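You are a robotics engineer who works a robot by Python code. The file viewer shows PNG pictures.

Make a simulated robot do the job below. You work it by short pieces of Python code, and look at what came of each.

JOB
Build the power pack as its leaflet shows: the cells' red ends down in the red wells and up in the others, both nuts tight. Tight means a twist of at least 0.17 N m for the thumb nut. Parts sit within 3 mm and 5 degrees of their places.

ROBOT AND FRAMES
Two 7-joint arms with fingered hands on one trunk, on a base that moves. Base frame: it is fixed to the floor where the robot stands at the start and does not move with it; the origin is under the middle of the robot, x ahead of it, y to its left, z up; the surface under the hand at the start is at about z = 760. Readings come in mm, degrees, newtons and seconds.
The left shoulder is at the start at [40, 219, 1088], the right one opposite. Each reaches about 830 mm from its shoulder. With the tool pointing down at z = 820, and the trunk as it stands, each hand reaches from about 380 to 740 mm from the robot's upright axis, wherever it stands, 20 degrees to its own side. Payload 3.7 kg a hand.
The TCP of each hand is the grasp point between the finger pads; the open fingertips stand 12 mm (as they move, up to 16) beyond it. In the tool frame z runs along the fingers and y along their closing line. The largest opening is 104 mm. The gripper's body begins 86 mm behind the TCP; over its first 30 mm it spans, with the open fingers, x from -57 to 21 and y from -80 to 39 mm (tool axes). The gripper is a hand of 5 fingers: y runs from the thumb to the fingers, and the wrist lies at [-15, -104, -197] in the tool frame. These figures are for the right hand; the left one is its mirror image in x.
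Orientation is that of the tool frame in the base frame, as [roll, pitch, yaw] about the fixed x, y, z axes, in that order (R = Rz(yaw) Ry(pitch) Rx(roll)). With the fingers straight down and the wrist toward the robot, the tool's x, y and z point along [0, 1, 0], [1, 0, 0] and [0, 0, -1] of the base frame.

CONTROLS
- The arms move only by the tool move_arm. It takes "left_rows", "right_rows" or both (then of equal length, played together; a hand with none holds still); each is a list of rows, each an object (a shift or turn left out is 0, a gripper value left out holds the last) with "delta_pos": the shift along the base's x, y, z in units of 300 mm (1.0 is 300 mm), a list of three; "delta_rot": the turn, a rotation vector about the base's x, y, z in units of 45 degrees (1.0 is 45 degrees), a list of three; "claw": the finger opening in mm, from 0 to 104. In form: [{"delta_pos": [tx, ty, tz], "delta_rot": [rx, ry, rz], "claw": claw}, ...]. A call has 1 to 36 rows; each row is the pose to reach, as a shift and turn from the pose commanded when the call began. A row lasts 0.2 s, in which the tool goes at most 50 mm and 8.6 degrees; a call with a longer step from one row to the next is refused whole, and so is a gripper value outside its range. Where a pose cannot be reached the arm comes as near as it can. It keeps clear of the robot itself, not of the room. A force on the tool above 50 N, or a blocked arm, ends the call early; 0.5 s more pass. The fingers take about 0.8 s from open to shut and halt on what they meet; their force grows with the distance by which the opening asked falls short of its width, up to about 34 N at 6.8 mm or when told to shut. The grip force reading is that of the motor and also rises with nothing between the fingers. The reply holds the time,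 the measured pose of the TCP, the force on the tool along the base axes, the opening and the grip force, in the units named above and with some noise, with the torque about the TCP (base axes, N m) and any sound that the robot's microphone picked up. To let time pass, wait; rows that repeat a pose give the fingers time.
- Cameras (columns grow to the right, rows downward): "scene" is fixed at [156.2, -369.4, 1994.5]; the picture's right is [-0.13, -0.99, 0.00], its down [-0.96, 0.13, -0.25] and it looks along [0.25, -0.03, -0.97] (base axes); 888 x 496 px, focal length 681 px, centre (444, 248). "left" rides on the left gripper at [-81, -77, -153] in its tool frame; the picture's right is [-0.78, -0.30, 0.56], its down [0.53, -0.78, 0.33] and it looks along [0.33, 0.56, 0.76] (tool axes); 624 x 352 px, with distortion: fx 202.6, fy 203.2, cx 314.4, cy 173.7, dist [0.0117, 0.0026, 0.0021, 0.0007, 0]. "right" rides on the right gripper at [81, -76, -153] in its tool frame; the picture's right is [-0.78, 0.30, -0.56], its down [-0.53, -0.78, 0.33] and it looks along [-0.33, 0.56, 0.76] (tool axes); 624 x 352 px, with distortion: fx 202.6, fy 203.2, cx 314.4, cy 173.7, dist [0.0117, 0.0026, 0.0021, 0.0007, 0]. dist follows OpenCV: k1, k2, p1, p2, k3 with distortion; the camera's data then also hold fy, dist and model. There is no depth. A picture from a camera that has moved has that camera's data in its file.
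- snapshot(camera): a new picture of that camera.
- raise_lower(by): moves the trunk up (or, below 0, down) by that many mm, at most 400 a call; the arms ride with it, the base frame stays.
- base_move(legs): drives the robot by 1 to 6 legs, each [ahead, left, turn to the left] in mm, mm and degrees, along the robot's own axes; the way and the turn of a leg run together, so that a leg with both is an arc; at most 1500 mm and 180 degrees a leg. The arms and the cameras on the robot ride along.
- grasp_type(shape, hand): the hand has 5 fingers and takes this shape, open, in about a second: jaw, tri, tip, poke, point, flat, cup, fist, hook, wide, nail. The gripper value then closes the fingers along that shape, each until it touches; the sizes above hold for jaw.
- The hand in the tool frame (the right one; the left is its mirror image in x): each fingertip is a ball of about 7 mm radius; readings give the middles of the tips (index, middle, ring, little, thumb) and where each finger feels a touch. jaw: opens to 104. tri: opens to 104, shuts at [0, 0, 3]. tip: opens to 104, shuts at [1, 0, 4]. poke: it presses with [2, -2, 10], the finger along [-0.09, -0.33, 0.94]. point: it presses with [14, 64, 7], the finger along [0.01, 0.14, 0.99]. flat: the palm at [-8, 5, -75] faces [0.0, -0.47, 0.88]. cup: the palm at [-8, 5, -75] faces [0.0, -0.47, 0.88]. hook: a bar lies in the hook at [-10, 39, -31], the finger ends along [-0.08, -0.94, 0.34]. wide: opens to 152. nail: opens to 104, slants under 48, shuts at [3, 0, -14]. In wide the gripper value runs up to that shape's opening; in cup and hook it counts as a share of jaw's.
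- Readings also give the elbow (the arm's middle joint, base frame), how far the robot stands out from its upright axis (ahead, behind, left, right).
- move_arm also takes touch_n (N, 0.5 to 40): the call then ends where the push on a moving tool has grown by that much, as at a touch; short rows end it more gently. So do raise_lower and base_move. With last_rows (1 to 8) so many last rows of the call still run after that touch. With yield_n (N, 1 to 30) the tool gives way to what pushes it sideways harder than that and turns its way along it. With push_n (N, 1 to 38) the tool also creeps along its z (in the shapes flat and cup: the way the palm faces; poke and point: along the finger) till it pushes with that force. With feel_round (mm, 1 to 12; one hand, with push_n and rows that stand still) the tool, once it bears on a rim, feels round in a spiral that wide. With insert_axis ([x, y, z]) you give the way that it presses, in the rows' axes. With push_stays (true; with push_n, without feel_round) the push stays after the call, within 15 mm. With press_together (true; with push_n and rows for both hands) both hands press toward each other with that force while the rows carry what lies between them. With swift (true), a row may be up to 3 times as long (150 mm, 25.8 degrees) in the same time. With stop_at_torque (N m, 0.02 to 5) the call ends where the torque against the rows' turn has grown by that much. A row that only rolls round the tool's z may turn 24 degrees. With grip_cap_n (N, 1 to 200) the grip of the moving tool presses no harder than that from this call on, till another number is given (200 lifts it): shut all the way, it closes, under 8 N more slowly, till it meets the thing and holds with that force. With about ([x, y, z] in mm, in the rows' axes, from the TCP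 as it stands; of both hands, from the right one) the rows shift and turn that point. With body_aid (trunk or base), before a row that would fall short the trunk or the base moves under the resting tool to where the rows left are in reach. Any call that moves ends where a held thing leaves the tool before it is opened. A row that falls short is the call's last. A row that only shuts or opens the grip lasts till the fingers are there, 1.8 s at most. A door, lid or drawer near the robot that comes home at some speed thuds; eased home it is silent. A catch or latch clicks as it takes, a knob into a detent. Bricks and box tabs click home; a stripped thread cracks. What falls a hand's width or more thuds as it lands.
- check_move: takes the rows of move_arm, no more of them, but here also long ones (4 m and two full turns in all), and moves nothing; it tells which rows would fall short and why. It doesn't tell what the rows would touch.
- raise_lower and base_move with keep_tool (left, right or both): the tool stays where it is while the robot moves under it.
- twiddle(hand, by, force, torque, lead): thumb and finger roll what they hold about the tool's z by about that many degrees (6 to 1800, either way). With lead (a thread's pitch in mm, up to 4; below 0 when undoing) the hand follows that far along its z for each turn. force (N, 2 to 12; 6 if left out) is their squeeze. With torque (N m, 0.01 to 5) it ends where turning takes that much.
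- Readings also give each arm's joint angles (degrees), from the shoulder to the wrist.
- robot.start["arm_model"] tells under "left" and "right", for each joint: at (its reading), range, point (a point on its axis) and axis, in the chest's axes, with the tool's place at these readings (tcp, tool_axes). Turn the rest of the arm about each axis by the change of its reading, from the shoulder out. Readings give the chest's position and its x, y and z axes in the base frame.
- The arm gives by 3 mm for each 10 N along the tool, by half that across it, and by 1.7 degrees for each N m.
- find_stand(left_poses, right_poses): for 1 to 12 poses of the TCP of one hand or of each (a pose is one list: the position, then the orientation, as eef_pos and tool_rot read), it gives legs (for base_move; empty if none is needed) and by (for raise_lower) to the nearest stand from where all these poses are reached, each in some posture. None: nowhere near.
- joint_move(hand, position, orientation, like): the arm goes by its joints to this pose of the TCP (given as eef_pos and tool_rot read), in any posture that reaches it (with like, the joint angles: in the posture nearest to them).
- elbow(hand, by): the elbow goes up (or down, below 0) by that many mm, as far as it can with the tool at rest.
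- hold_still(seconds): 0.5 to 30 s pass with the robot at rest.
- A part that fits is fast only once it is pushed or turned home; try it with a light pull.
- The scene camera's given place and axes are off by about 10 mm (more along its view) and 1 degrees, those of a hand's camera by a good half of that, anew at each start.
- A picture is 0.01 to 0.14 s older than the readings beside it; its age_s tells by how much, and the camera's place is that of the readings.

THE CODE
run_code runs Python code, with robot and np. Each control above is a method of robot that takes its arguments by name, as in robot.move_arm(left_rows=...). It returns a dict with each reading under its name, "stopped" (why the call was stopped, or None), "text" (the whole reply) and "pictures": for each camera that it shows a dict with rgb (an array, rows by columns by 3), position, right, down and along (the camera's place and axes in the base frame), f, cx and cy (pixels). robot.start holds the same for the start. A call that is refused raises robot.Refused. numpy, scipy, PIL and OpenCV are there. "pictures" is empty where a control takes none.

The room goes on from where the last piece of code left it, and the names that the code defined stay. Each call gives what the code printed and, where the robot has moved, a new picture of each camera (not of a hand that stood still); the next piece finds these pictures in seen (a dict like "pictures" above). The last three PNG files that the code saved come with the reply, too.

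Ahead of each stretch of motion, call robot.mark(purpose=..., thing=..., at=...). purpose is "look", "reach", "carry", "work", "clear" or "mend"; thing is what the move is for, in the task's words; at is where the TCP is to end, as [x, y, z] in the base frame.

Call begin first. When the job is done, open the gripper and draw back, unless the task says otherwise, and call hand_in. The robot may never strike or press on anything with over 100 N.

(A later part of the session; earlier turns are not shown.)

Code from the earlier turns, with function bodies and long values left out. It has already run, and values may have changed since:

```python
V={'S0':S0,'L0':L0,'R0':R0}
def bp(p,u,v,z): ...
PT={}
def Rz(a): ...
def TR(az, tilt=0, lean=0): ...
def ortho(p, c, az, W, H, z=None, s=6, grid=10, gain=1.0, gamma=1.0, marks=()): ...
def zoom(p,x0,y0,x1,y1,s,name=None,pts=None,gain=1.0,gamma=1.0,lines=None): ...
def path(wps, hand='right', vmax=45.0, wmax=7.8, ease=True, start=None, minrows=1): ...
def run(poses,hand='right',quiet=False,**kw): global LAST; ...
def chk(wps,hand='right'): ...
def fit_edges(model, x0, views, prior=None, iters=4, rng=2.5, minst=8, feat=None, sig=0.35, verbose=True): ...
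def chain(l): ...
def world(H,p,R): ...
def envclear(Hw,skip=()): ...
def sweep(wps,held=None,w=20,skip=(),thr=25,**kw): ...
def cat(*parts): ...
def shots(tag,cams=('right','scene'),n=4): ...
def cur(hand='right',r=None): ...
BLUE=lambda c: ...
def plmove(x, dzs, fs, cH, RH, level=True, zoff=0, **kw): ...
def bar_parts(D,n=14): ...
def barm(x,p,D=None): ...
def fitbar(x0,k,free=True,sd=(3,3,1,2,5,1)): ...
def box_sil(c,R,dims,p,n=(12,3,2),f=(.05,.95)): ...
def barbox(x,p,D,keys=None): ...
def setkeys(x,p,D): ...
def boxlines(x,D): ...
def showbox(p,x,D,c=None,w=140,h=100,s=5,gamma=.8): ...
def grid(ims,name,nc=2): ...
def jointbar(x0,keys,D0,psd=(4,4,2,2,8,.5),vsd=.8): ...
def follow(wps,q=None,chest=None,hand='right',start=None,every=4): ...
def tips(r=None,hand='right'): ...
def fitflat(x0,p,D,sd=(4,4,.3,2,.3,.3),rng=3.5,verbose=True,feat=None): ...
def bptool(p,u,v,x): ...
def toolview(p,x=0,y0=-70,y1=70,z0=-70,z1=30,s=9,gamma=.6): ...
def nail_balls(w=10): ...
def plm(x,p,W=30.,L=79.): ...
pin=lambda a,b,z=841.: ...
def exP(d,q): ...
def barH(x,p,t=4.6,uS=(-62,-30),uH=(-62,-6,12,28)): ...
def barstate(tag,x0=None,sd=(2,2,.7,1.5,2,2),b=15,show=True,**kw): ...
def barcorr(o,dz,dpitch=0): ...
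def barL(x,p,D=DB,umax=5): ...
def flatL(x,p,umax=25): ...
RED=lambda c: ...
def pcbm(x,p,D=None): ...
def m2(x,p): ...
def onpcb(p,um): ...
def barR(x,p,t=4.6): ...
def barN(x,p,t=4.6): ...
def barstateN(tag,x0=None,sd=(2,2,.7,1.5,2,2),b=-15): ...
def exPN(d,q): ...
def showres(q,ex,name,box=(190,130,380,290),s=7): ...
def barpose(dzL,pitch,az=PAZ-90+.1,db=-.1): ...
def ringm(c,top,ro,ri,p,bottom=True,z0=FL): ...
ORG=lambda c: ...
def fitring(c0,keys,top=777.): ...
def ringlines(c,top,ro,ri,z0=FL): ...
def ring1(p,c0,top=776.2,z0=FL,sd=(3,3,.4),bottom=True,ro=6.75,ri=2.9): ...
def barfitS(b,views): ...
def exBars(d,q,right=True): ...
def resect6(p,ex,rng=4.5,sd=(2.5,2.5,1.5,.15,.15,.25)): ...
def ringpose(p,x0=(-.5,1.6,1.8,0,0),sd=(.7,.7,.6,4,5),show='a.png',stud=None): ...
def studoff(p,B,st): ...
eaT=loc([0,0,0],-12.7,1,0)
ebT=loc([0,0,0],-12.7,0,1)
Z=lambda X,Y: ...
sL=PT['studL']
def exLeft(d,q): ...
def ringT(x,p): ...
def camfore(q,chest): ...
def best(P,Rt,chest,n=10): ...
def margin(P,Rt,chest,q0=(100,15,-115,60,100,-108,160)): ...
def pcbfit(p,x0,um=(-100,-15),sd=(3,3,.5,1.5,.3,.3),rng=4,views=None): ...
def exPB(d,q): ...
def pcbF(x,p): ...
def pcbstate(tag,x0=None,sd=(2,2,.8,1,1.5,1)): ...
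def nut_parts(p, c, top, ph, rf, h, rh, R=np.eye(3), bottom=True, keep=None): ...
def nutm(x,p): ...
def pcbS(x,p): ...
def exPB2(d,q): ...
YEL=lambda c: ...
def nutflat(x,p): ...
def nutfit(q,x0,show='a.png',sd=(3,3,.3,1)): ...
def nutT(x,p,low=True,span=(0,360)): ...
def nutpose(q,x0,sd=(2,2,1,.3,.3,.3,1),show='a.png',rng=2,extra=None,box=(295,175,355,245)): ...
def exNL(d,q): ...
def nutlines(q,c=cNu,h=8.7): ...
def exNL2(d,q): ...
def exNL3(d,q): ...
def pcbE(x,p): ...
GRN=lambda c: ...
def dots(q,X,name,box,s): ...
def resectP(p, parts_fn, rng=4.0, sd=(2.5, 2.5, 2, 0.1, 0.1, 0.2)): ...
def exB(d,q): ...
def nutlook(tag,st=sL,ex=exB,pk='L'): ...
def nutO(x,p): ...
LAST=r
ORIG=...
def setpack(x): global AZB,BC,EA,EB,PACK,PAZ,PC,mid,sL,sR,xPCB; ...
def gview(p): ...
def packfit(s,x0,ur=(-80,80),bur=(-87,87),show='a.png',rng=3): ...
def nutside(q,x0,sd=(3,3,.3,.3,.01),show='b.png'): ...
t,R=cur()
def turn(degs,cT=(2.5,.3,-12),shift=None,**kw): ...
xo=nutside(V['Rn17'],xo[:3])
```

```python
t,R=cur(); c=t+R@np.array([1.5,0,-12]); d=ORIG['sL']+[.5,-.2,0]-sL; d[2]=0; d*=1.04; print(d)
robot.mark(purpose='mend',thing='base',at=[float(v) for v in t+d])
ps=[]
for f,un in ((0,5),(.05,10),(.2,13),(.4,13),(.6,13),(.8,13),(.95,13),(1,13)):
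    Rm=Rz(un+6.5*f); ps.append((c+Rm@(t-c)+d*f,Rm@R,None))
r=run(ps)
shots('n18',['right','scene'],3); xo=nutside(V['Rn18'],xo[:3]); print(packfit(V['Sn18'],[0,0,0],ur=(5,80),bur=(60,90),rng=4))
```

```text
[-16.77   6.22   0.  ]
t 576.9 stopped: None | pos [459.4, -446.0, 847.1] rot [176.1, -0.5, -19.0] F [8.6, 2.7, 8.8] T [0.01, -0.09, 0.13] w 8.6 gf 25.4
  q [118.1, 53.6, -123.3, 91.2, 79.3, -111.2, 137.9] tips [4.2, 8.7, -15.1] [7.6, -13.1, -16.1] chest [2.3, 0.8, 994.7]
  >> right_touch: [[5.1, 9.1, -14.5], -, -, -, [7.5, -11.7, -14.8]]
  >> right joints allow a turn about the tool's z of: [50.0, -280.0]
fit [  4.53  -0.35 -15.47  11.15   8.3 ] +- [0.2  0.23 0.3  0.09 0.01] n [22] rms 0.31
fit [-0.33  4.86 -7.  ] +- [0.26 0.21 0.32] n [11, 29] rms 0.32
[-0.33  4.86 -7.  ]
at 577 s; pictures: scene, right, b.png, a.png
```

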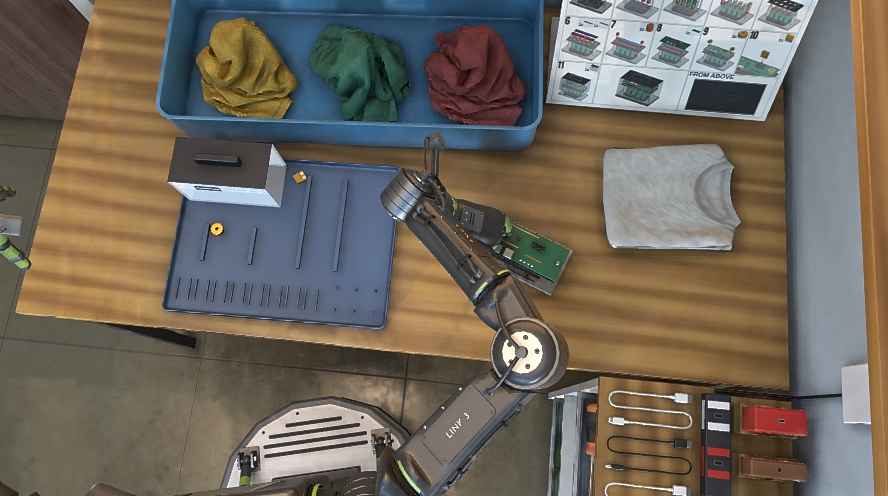

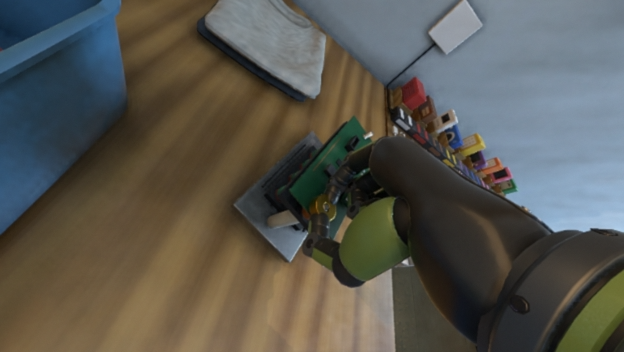

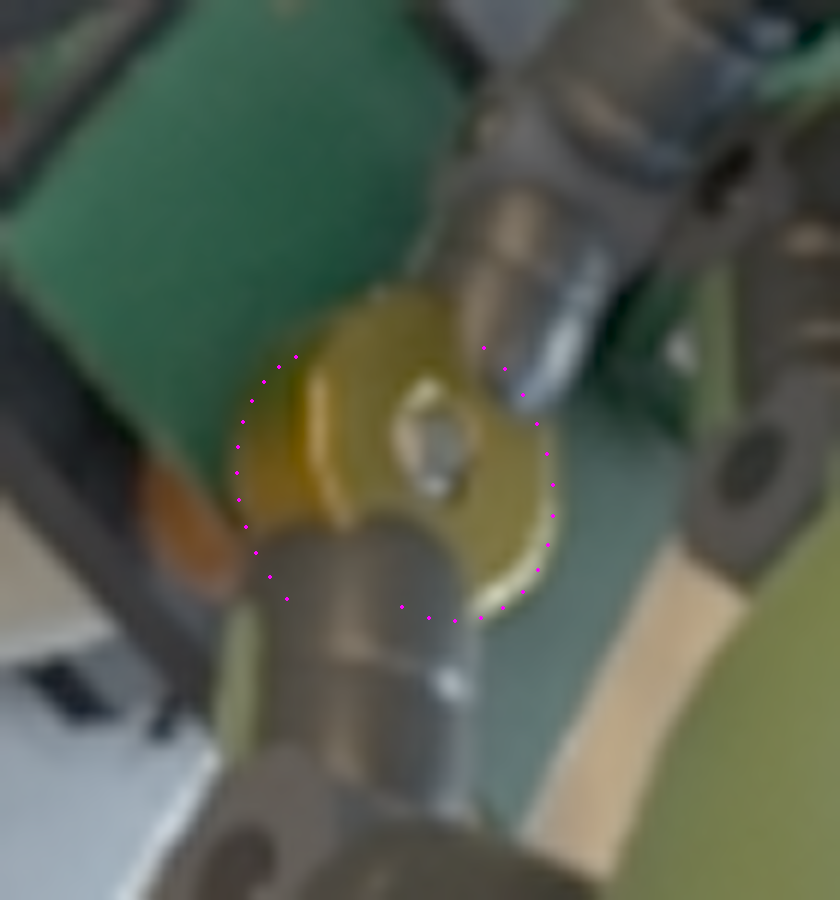

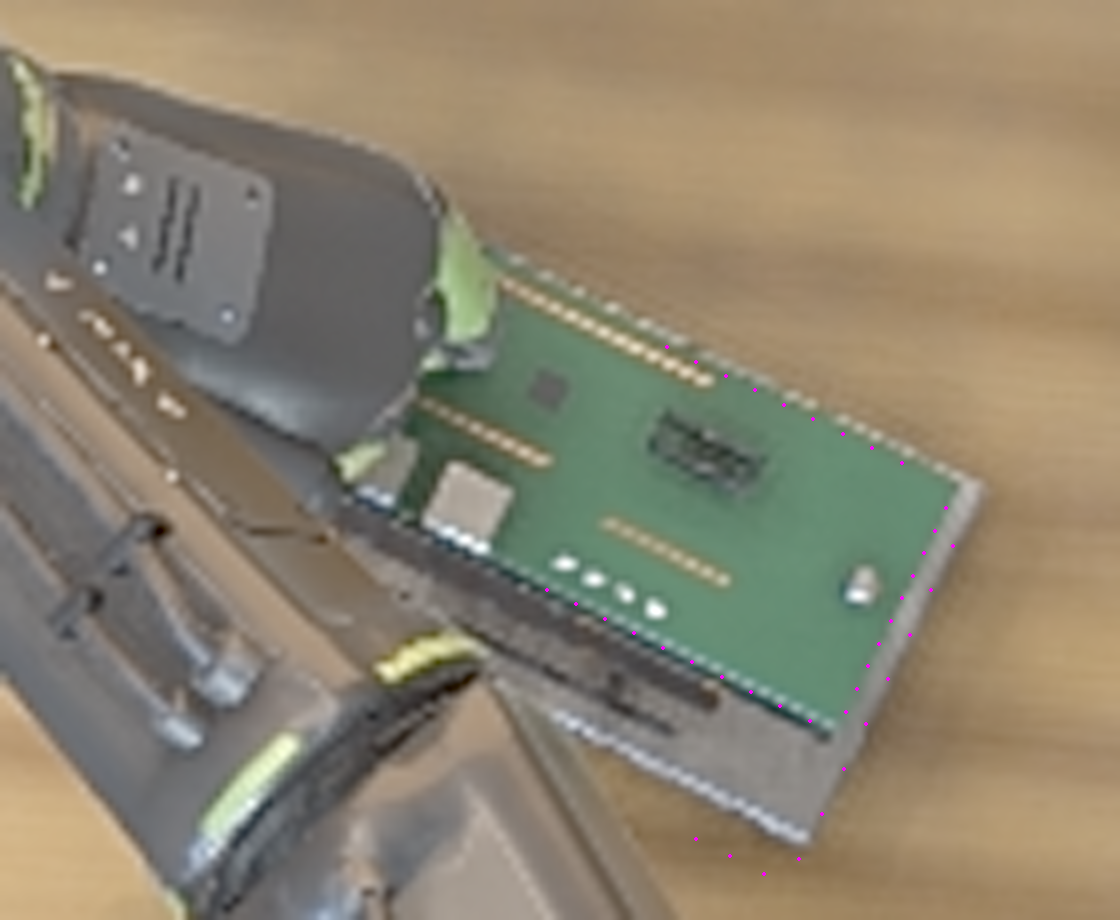

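```python
t,R=cur(); c=t+R@np.array([1.5,0,-12]); ps=[]
robot.mark(purpose='mend',thing='base',at=[472.7,-453.3,842.8])
for f in (.12,.28,.44,.6,.74,.86,.94,1):
    Rm=Rz(-6.0*f); ps.append((c+Rm@(t-c)-d*f*0.97,Rm@R,None))
r=run(ps)
shots('n19',['right','scene'],3); xo=nutside(V['Rn19'],[0,0,-15.5]); print(packfit(V['Sn19'],[9,-1.4,-7.4],ur=(5,80),bur=(60,90),rng=4))
```

```text
t 578.9 stopped: None | pos [471.9, -451.7, 843.2] rot [176.4, -0.1, -25.1] F [-4.1, 3.0, -0.3] T [-0.04, -0.07, -0.07] w 8.0 gf 25.0
  q [116.0, 49.9, -123.8, 82.9, 82.5, -111.1, 139.1] tips [4.9, 9.8, -13.3] [1.9, -12.8, -16.1] chest [1.3, 0.3, 996.5]
  >> right_touch: [[3.6, 8.8, -13.8], -, -, -, [1.6, -11.7, -15.7]]
  >> right joints allow a turn about the tool's z of: [60.0, -240.0]
fit [  1.61  -0.58 -15.5   11.43   8.3 ] +- [0.21 0.24 0.3  0.09 0.01] n [22] rms 0.27
fit [ 8.42  0.05 -7.49] +- [0.24 0.2  0.3 ] n [11, 29] rms 0.22
[ 8.42  0.05 -7.49]
at 583 s; pictures: scene, right, b.png, a.png
```

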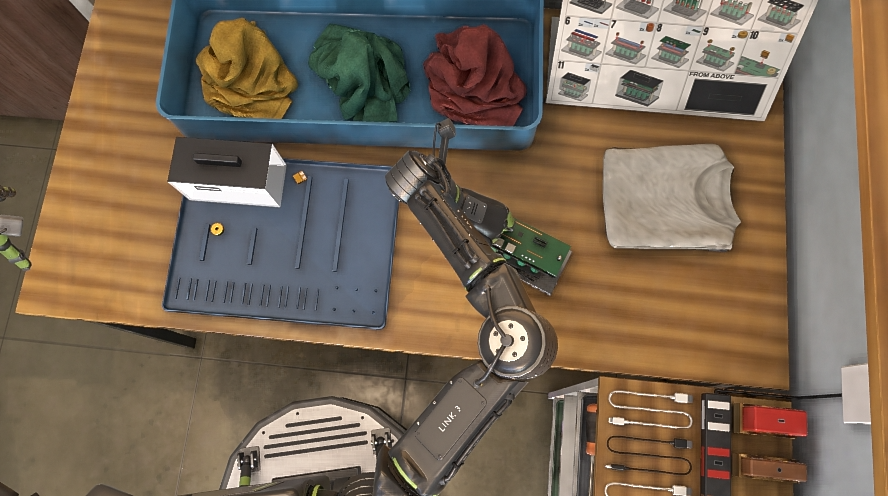

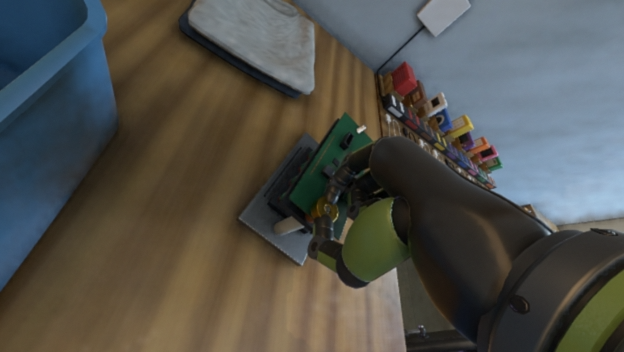

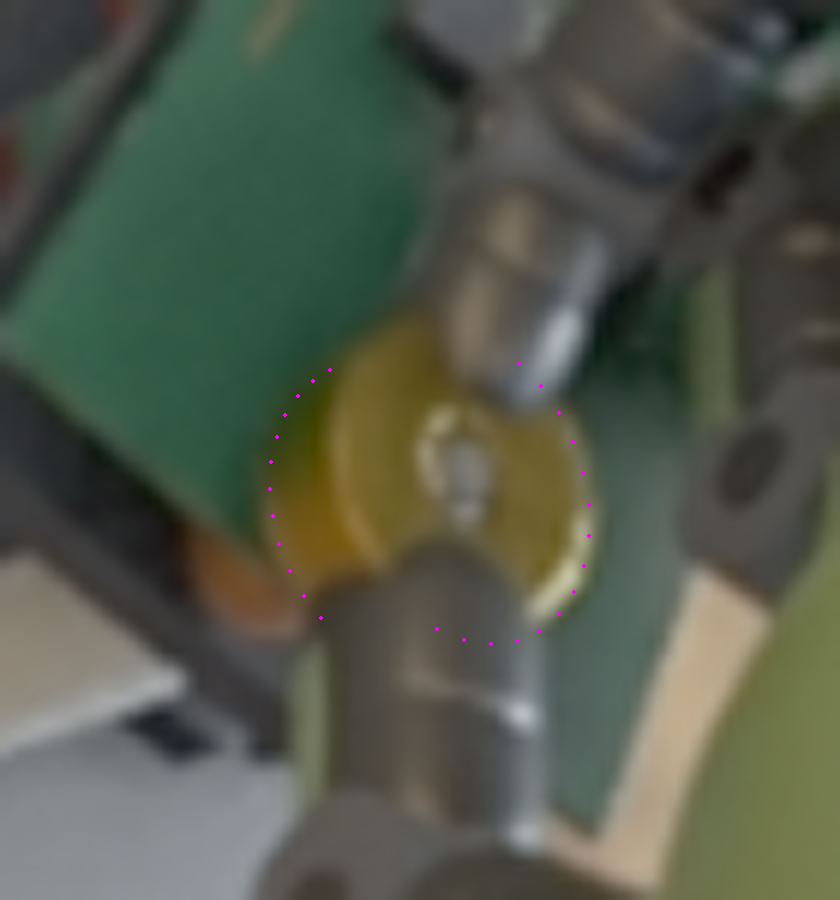

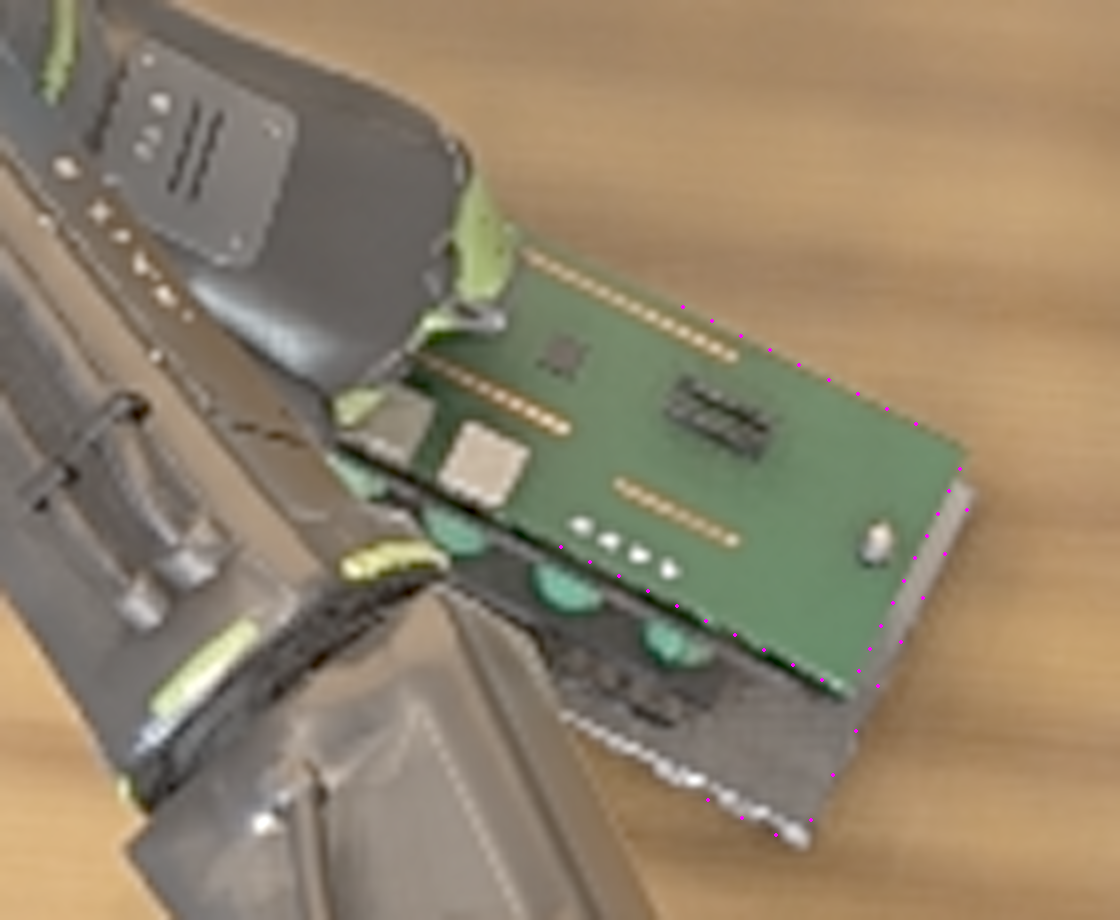

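```python
t,R=cur(); robot.mark(purpose='work',thing='thumb nut',at=[float(v) for v in t])
r=turn([3,6,9,12,13.5,15,16.5,18,19.5,21,22.5,24],cT=(2.2,0,-12),shift=(-1.2,.9,0),stop_at_torque=0.32)
shots('n20',['right','scene'],3); xo=nutside(V['Rn20'],[0,0,-15.5]); print(packfit(V['Sn20'],PACK,ur=(5,80),bur=(60,90),rng=3))
```

```text
t 585.9 stopped: stopped in row 7 (right hand): the held thing left the tool; the commanded pose is now the measured one | pos [471.8, -452.6, 843.3] rot [175.9, 0.1, -38.8] F [0.4, 1.2, -0.3] T [-0.03, -0.01, 0.01] w 0.0 gf 25.3
  q [112.7, 46.7, -121.9, 74.0, 87.9, -115.8, 146.9] tips [5.4, 1.5, -14.6] [3.5, -5.6, -16.1] chest [2.2, -0.8, 997.3]
  >> right joints allow a turn about the tool's z of: [40.0, -250.0]
  >> stopped in row 7 (right hand): the held thing left the tool; the commanded pose is now the measured one
fit [ -5.8   -6.01 -15.65  12.68   8.3 ] +- [0.26 0.32 0.3  0.16 0.01] n [12] rms 0.57
fit [ 18.09  -6.94 -14.74] +- [0.26 0.24 0.33] n [11, 29] rms 0.24
[ 18.09  -6.94 -14.74]
at 586 s; pictures: scene, right, b.png, a.png
```

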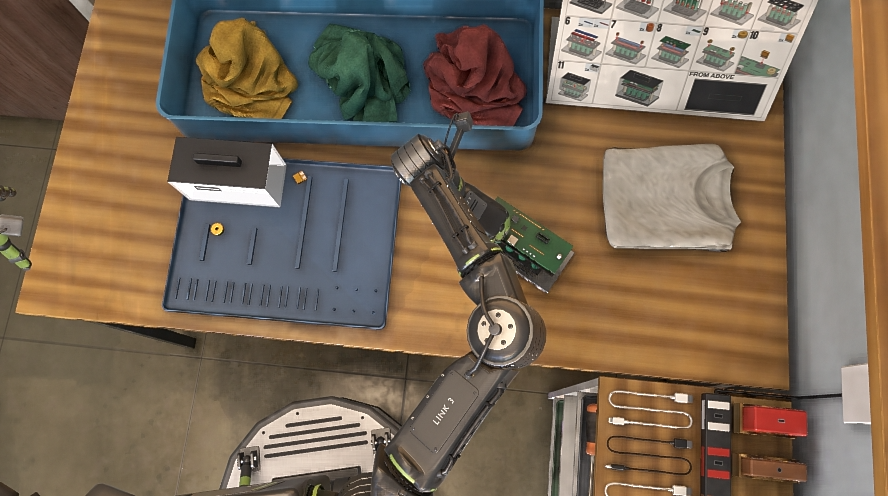

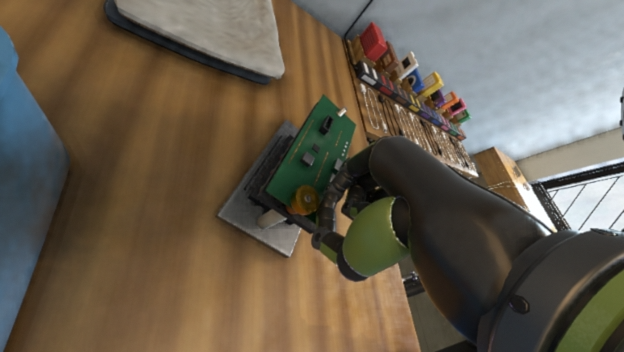

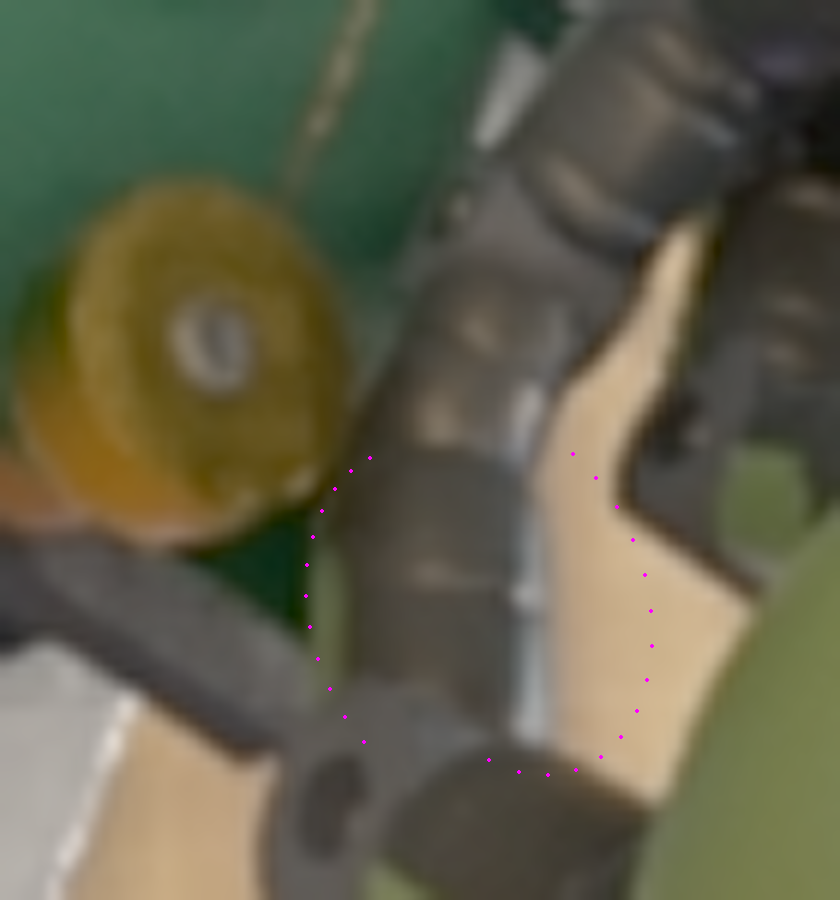

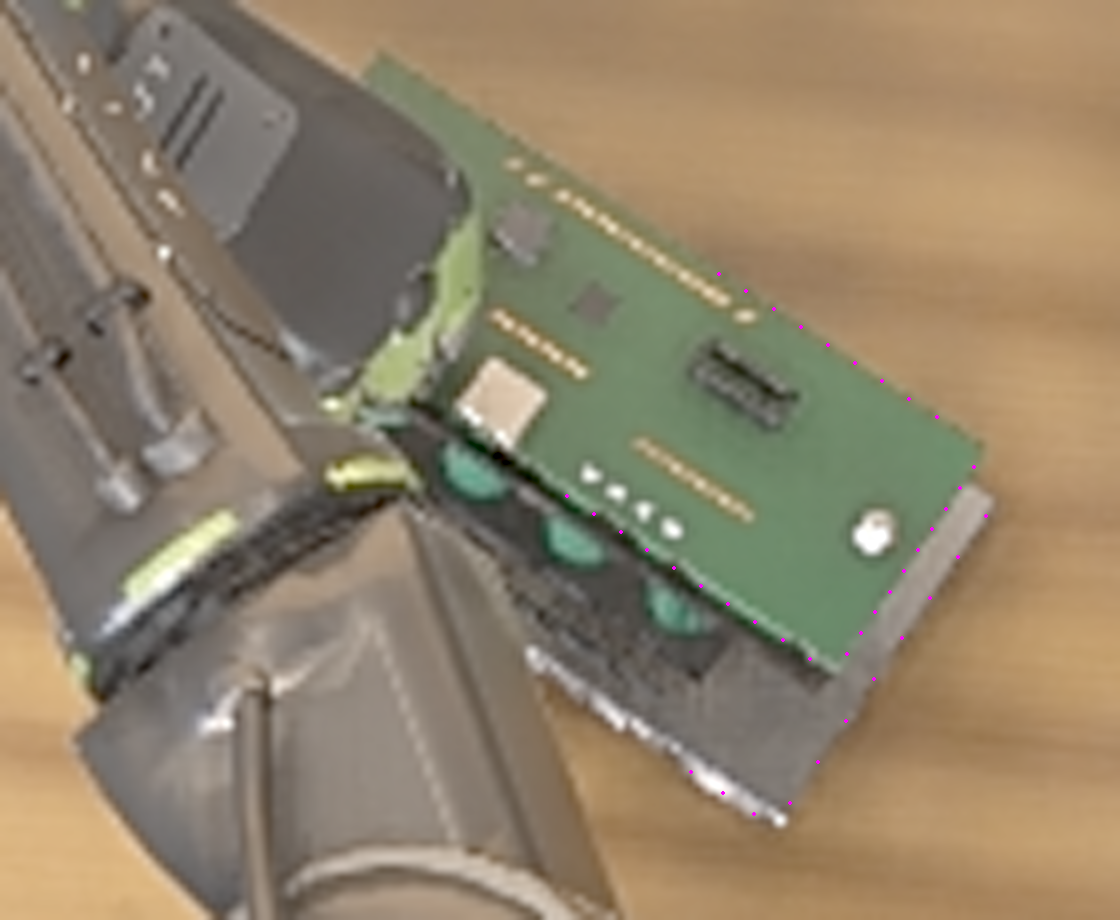

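```python
ORIG['ENV']['nutL']=('c',ORIG['sL'],12,861); setpack(PACK)
nB=PT['nutB']+1.2*eaT-0.6*ebT; print(nB)
Rd=TR(-12.7,0,-3); tipI=np.array([-1.0,50.5,4]); gD=np.r_[nB[:2],780+12]-Rd@tipI; print(gD)
t,R=cur()
wps=[(t+[-2,3,28],R,30),(np.array([470,-330,885.]),TR(-95),60),(np.array([480,-90,850.]),TR(-35),80),(gD+[-8,-12,14],Rd,80),(gD,Rd,80)]
def open_balls(w=80):
    H=nail_balls(10); keep=H[(H[:,0]<-5)|(H[:,2]<-60)]
    return np.vstack([keep,np.array(chain([((0,50.5,4),7),((0,53,-20),7.5),((2,50,-45),9),((5,33,-72),11)])+chain([((0,-50,3),8.5),((0,-54,-20),10),((0,-46,-47),14),((0,-32,-65),20)]))])
handballs=open_balls; sweep(wps[:],w=80,thr=30,skip=('tray',)); follow(wps); chk(path(wps)); handballs=nail_balls
```

```text
[560.24  39.16 774.8 ]
[511.47  51.18 798.64]
clear {'F2': (24.9, 0.01), 'N1': (17.7, 0.01), 'N2': (4.6, 0.01), 'N3': (14.9, 0.01), 'plate': (-0.4, 0.01), 'pcb': (-7.0, 0.01), 'nutL': (29.1, 0.01), 'table': (21.8, 1.0)} rows 18
[ 119.   44. -132.   73.   94. -112.  146.] err 0.0 elbow [ 256. -427. 1103.] cam-forearm 109
[ 127.   41. -129.   96.   93. -106.  140.] err 0.0 elbow [ 246. -416. 1140.] cam-forearm 109
[ 126.   32. -122.  108.   88.  -97.  132.] err 0.0 elbow [ 272. -372. 1153.] cam-forearm 109
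[ 120.   19. -116.  108.   81.  -85.  119.] err 0.0 elbow [ 309. -302. 1146.] cam-forearm 109
[ 110.    2. -114.   88.   77.  -73.  103.] err 0.0 elbow [ 342. -209. 1099.] cam-forearm 109
every row is in reach
at 586 s; pictures: scene
```

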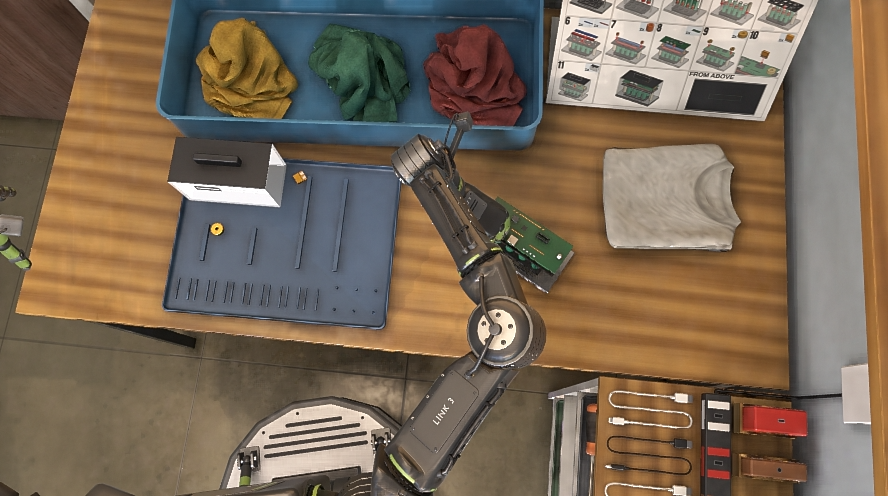

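```python
wps[0]=(t+[-2,3,28],R,6)
robot.mark(purpose='reach',thing='thumb nut',at=[float(v) for v in gD-[0,0,12]])
r=run(path(wps),grip_cap_n=5)
shots('m1',['right','scene'],4); q=V['Rm1']; print(LAST['right_fingertips'])
zoom(q,290,130,390,230,10,'a.png',gamma=.6,pts={'nB':np.r_[nB[:2],773.7]})
print(packfit(V['Sm1'],PACK,show='b.png'))
```

```text
t 590.7 stopped: None | pos [509.5, 51.3, 799.8] rot [-176.9, 0.0, 77.3] F [0.2, 0.8, -0.2] T [0.01, -0.02, -0.03] w 80.9 gf 0.1
  q [108.0, 2.8, -110.3, 88.6, 74.3, -76.3, 102.1] tips [-0.6, 46.6, 4.2] [-0.1, -47.8, 2.8] chest [-0.2, 1.0, 996.0]
  >> right joints allow a turn about the tool's z of: [70.0, -150.0]
[[-0.6, 46.6, 4.2], [-7.4, -3.8, -46.1], [-25.3, -6.9, -55.6], [-36.4, -8.2, -61.1], [-0.1, -47.8, 2.8]]
fit [ 18.55  -7.38 -14.8 ] +- [0.12 0.13 0.13] n [36, 56] rms 0.36
[ 18.55  -7.38 -14.8 ]
at 591 s; pictures: scene, right, a.png, b.png
```

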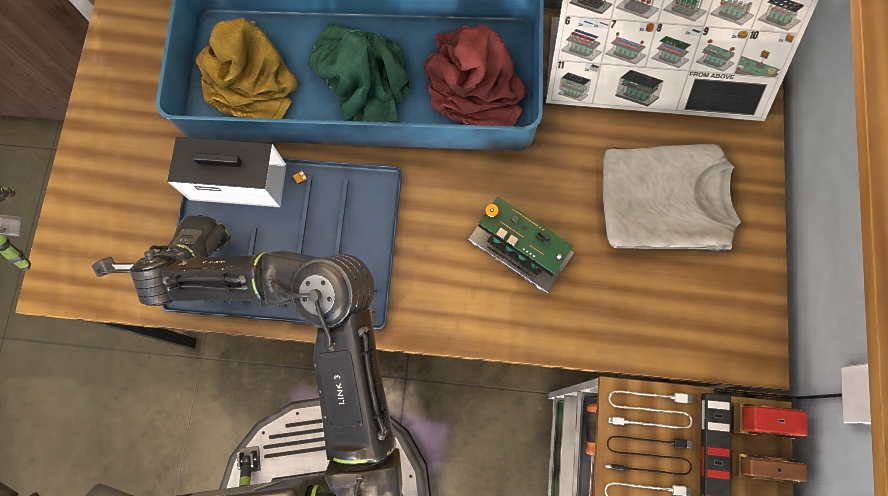

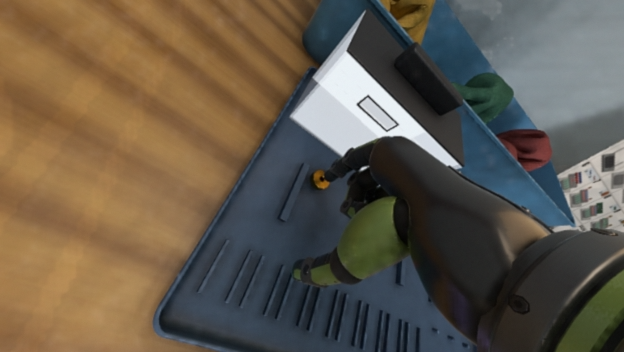

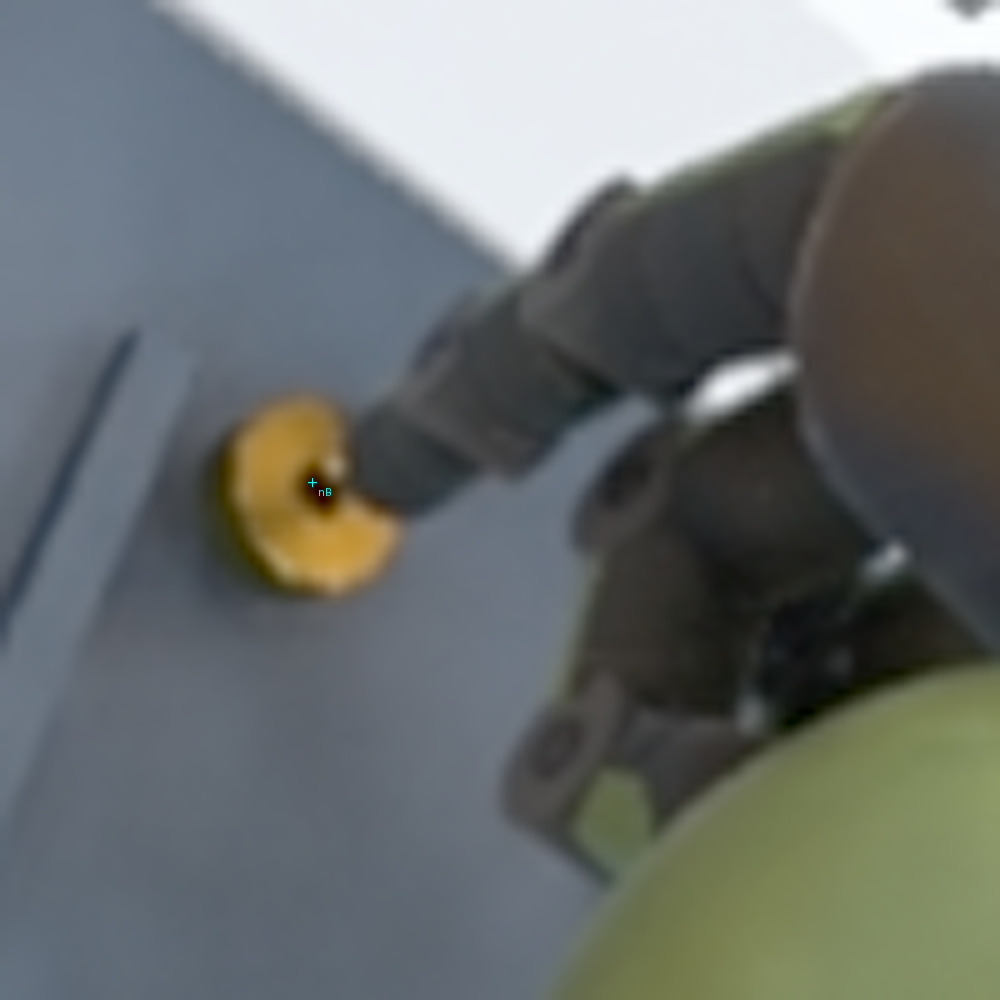

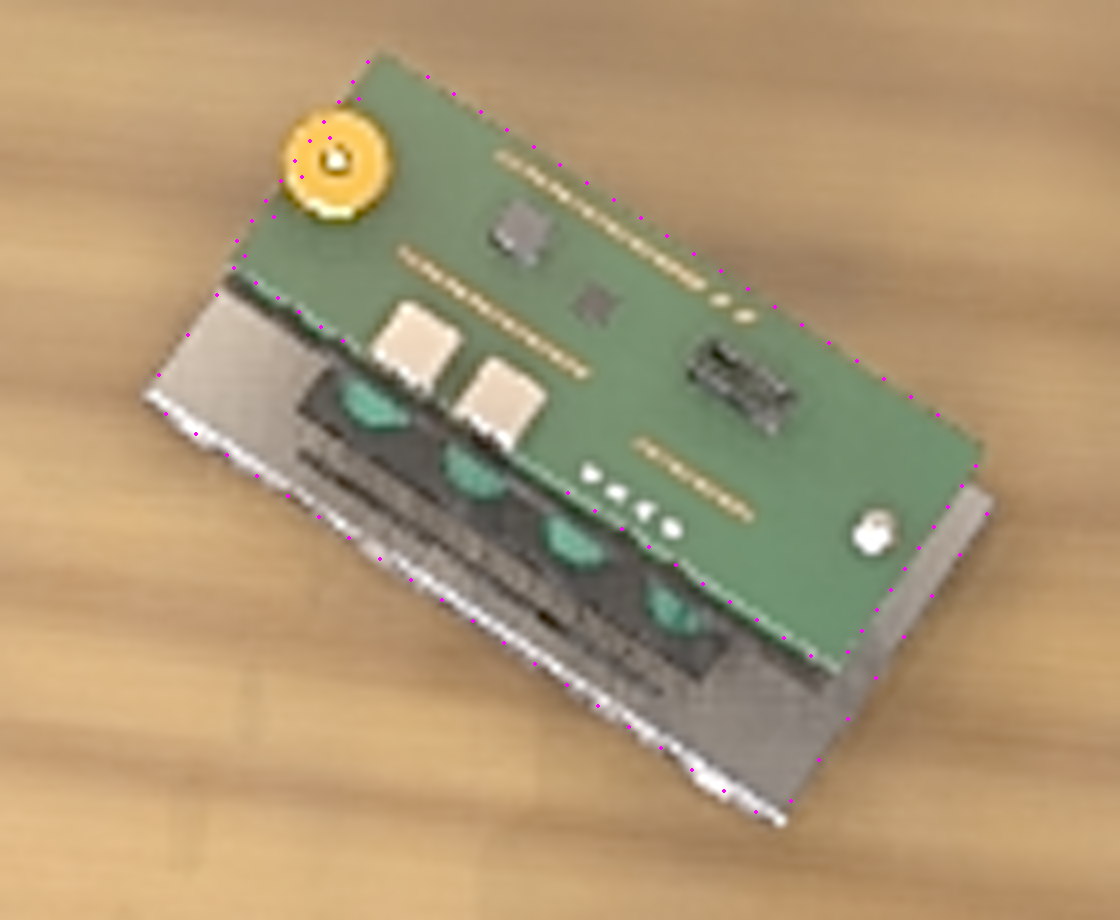

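```python
t,R=q['rt']; nW=bp(q,321.25,178.8,773.7); tipW=t+R@[-1.9,46.6,4.2]; print(nW,tipW)
s=nW-tipW; s[2]=0; dz=tipW[2]-780
t,R=cur()
r=run([(t+s*.6-[0,0,3],R,80),(t+s-[0,0,7],R,80),(t+s-[0,0,10.5],R,80),(t+s-[0,0,dz],R,80),(t+s-[0,0,dz+2],R,80),(t+s-[0,0,dz+4],R,80)],touch_n=1.5)
shots('m2',['right'],2); zoom(V['Rm2'],290,130,390,230,10,'a.png',gamma=.6)
```

```text
[559.26  38.39 773.7 ] [555.39  39.95 792.62]
t 592.1 stopped: stopped in row 5 (right hand): the force on the tool changed by as much as was asked; the commanded pose now lies on the row's line, as far along as the tool got | pos [515.3, 50.1, 789.7] rot [-177.1, 0.1, 77.2] F [0.6, -0.1, 2.1] T [-0.03, -0.03, 0.04] w 81.1 gf 0.0
  q [106.7, 2.9, -111.0, 88.0, 73.0, -75.5, 102.1] tips [-0.6, 46.6, 4.2] [-0.1, -47.8, 2.8] chest [-0.3, 1.0, 996.0]
  >> right_touch: [[2.6, 51.5, 10.1], -, -, -, -]
  >> right joints allow a turn about the tool's z of: [70.0, -150.0]
  >> stopped in row 5 (right hand): the force on the tool changed by as much as was asked; the commanded pose now lies on the row's line, as far along as the tool got
at 592 s; pictures: scene, right, a.png
```

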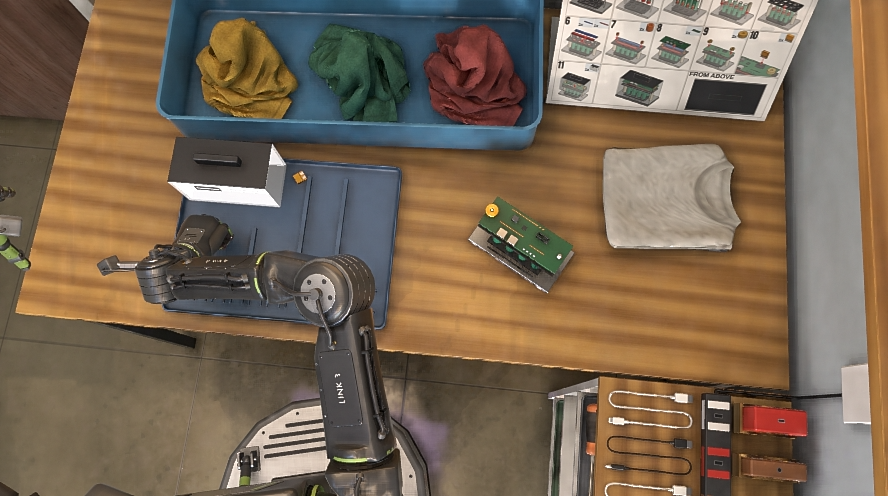

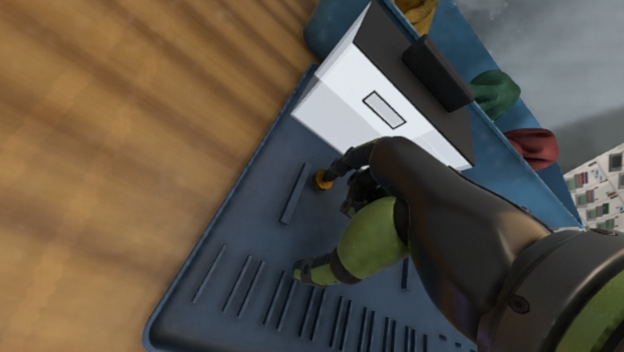

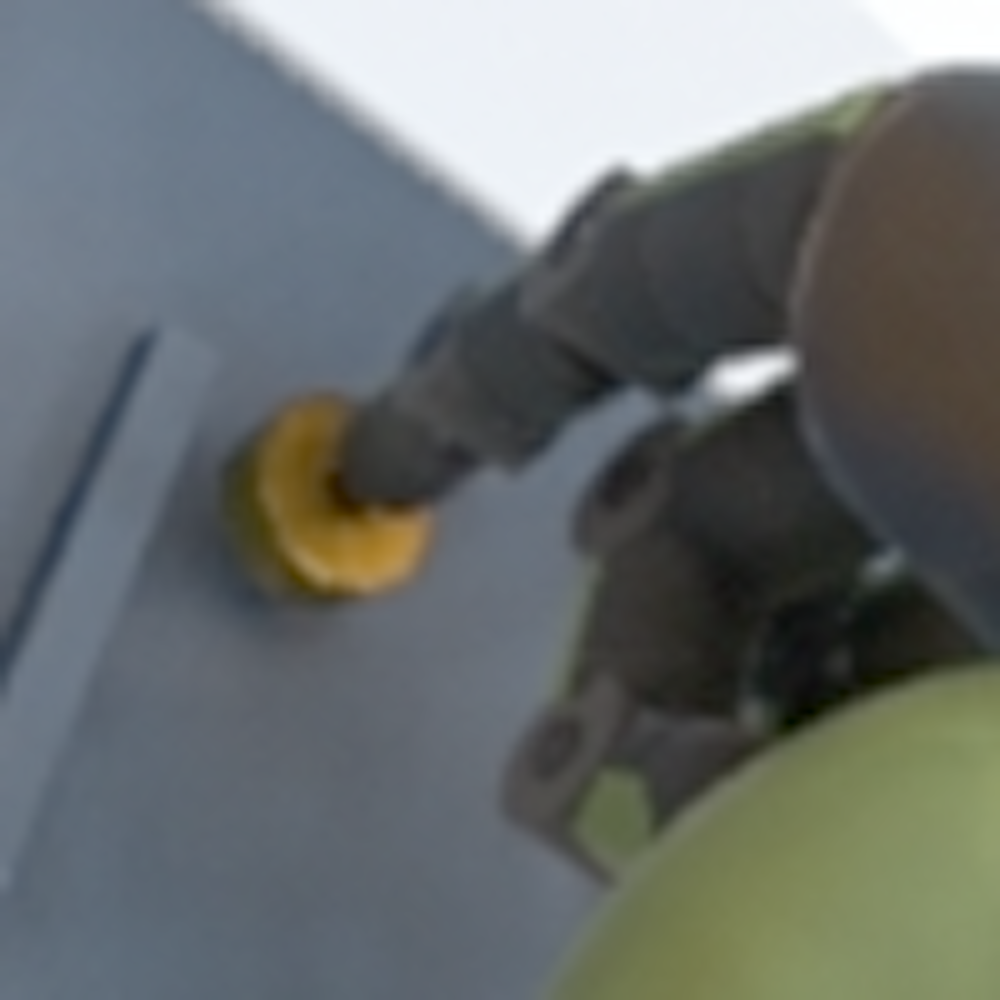

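```python
t,R=cur(); s=-23*ebT+6*eaT
robot.mark(purpose='work',thing='thumb nut',at=[float(v) for v in t+s])
r=run([(t+s*f,R,80) for f in (.1,.3,.55,.8,1)],push_n=2.2)
shots('m3',['right'],3); zoom(V['Rm3'],290,130,390,230,10,'a.png',gamma=.6)
```

```text
t 593.8 stopped: None | pos [491.0, 48.9, 787.7] rot [-177.1, 0.1, 77.2] F [0.3, -0.6, -0.2] T [-0.01, -0.05, 0.02] w 79.0 gf 0.1
  q [107.4, 3.6, -110.4, 93.4, 72.4, -77.4, 106.4] tips [-0.6, 46.6, 4.2] [-0.1, -47.8, 2.8] chest [-0.3, 1.0, 996.0]
  >> right joints allow a turn about the tool's z of: [80.0, -170.0]
at 594 s; pictures: scene, right, a.png
```

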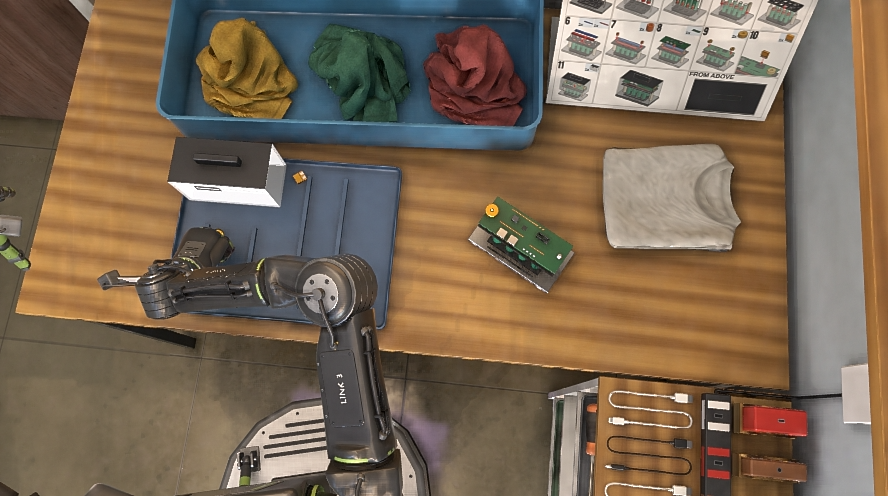

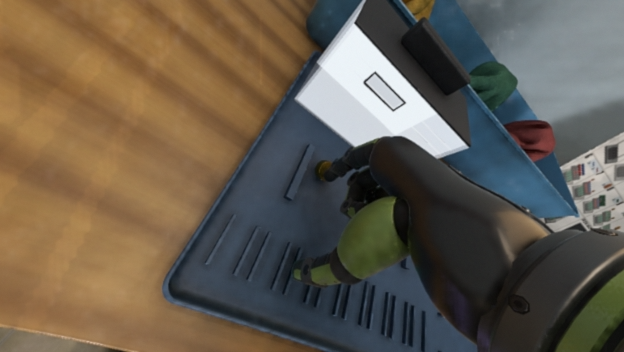

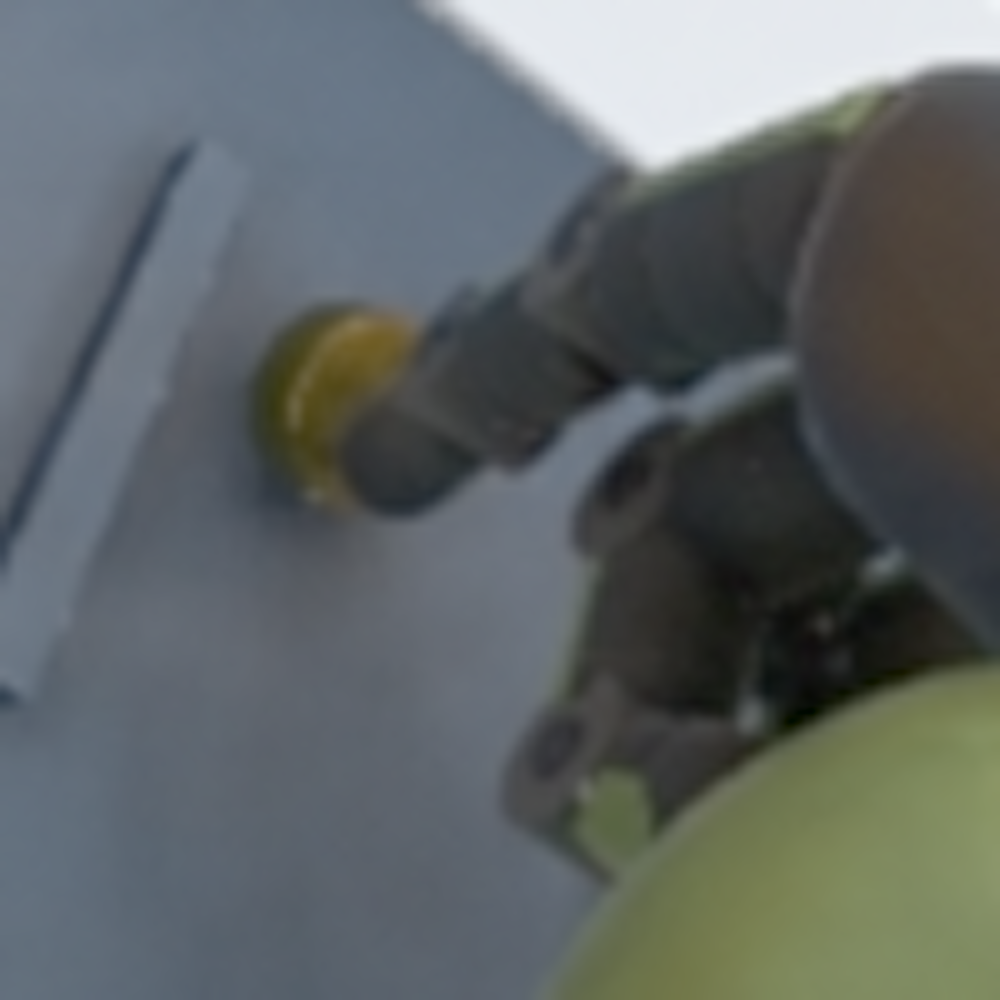

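```python
q=V['Rm3']; t,R=q['rt']; x0=(bp(q,326.75,170.3,773.7)-t)@R; print(x0)
def nutO2(x,p):
    t,R=p['rt']; d=R.T@[0,0,-1.]; e1=np.cross([0,1,0],d); e1/=np.linalg.norm(e1); e2=np.cross(d,e1); C=t+R@x[:3]; D=R@d; parts=[]
    for a,dz in ((np.array(p['a1']),0),(np.array(p['a2']),x[4])):
        a=np.radians(a); E=(np.outer(np.cos(a),e1)+np.outer(np.sin(a),e2))@R.T; parts.append((C+D*dz+x[3]*E,np.tile(C+D*dz,(len(a),1)),np.cross(D,E)))
    return cat(*parts)
q['a1']=np.arange(70,130,10); q['a2']=np.arange(-60,41,10); x0=np.r_[x0,11.5,8.3]
x=fit_edges(nutO2,x0,[q],lambda x:(x-x0)/np.array([3,3,.3,.05,.05]),iters=7,rng=3,minst=3,feat=lambda c:c[...,0]+.3*c[...,1]-1.3*c[...,2])
dots(q,nutO2(x,q)[0],'a.png',(300,150,350,195),18)
nW=t+R@x[:3]; print(nW,(nW-np.array([650.2,-3,0]))@ebT+43)
RN=TR(-20); g=np.r_[nW[:2],757]-RN@[0.8,0.5,0]-2*ebT
print({k:round(v,1) for k,v in envclear(world(nail_balls(33),g,RN)).items() if v<30})
ortho(q,nW,-12.7,60,60,z=773.7,s=14,grid=5,gamma=.6).save('b.png')
```

```text
[-1.03 57.77 11.36]
fit [-1.66 59.24 11.37 11.49  8.3 ] +- [0.21 0.33 0.3  0.05 0.05] n [16] rms 0.17
[548.56  33.87 773.61] -64.26105821458152
{'cover': np.float64(9.5), 'tray': np.float64(-8.9), 'table': np.float64(0.8)}
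at 594 s; pictures: a.png, b.png
```

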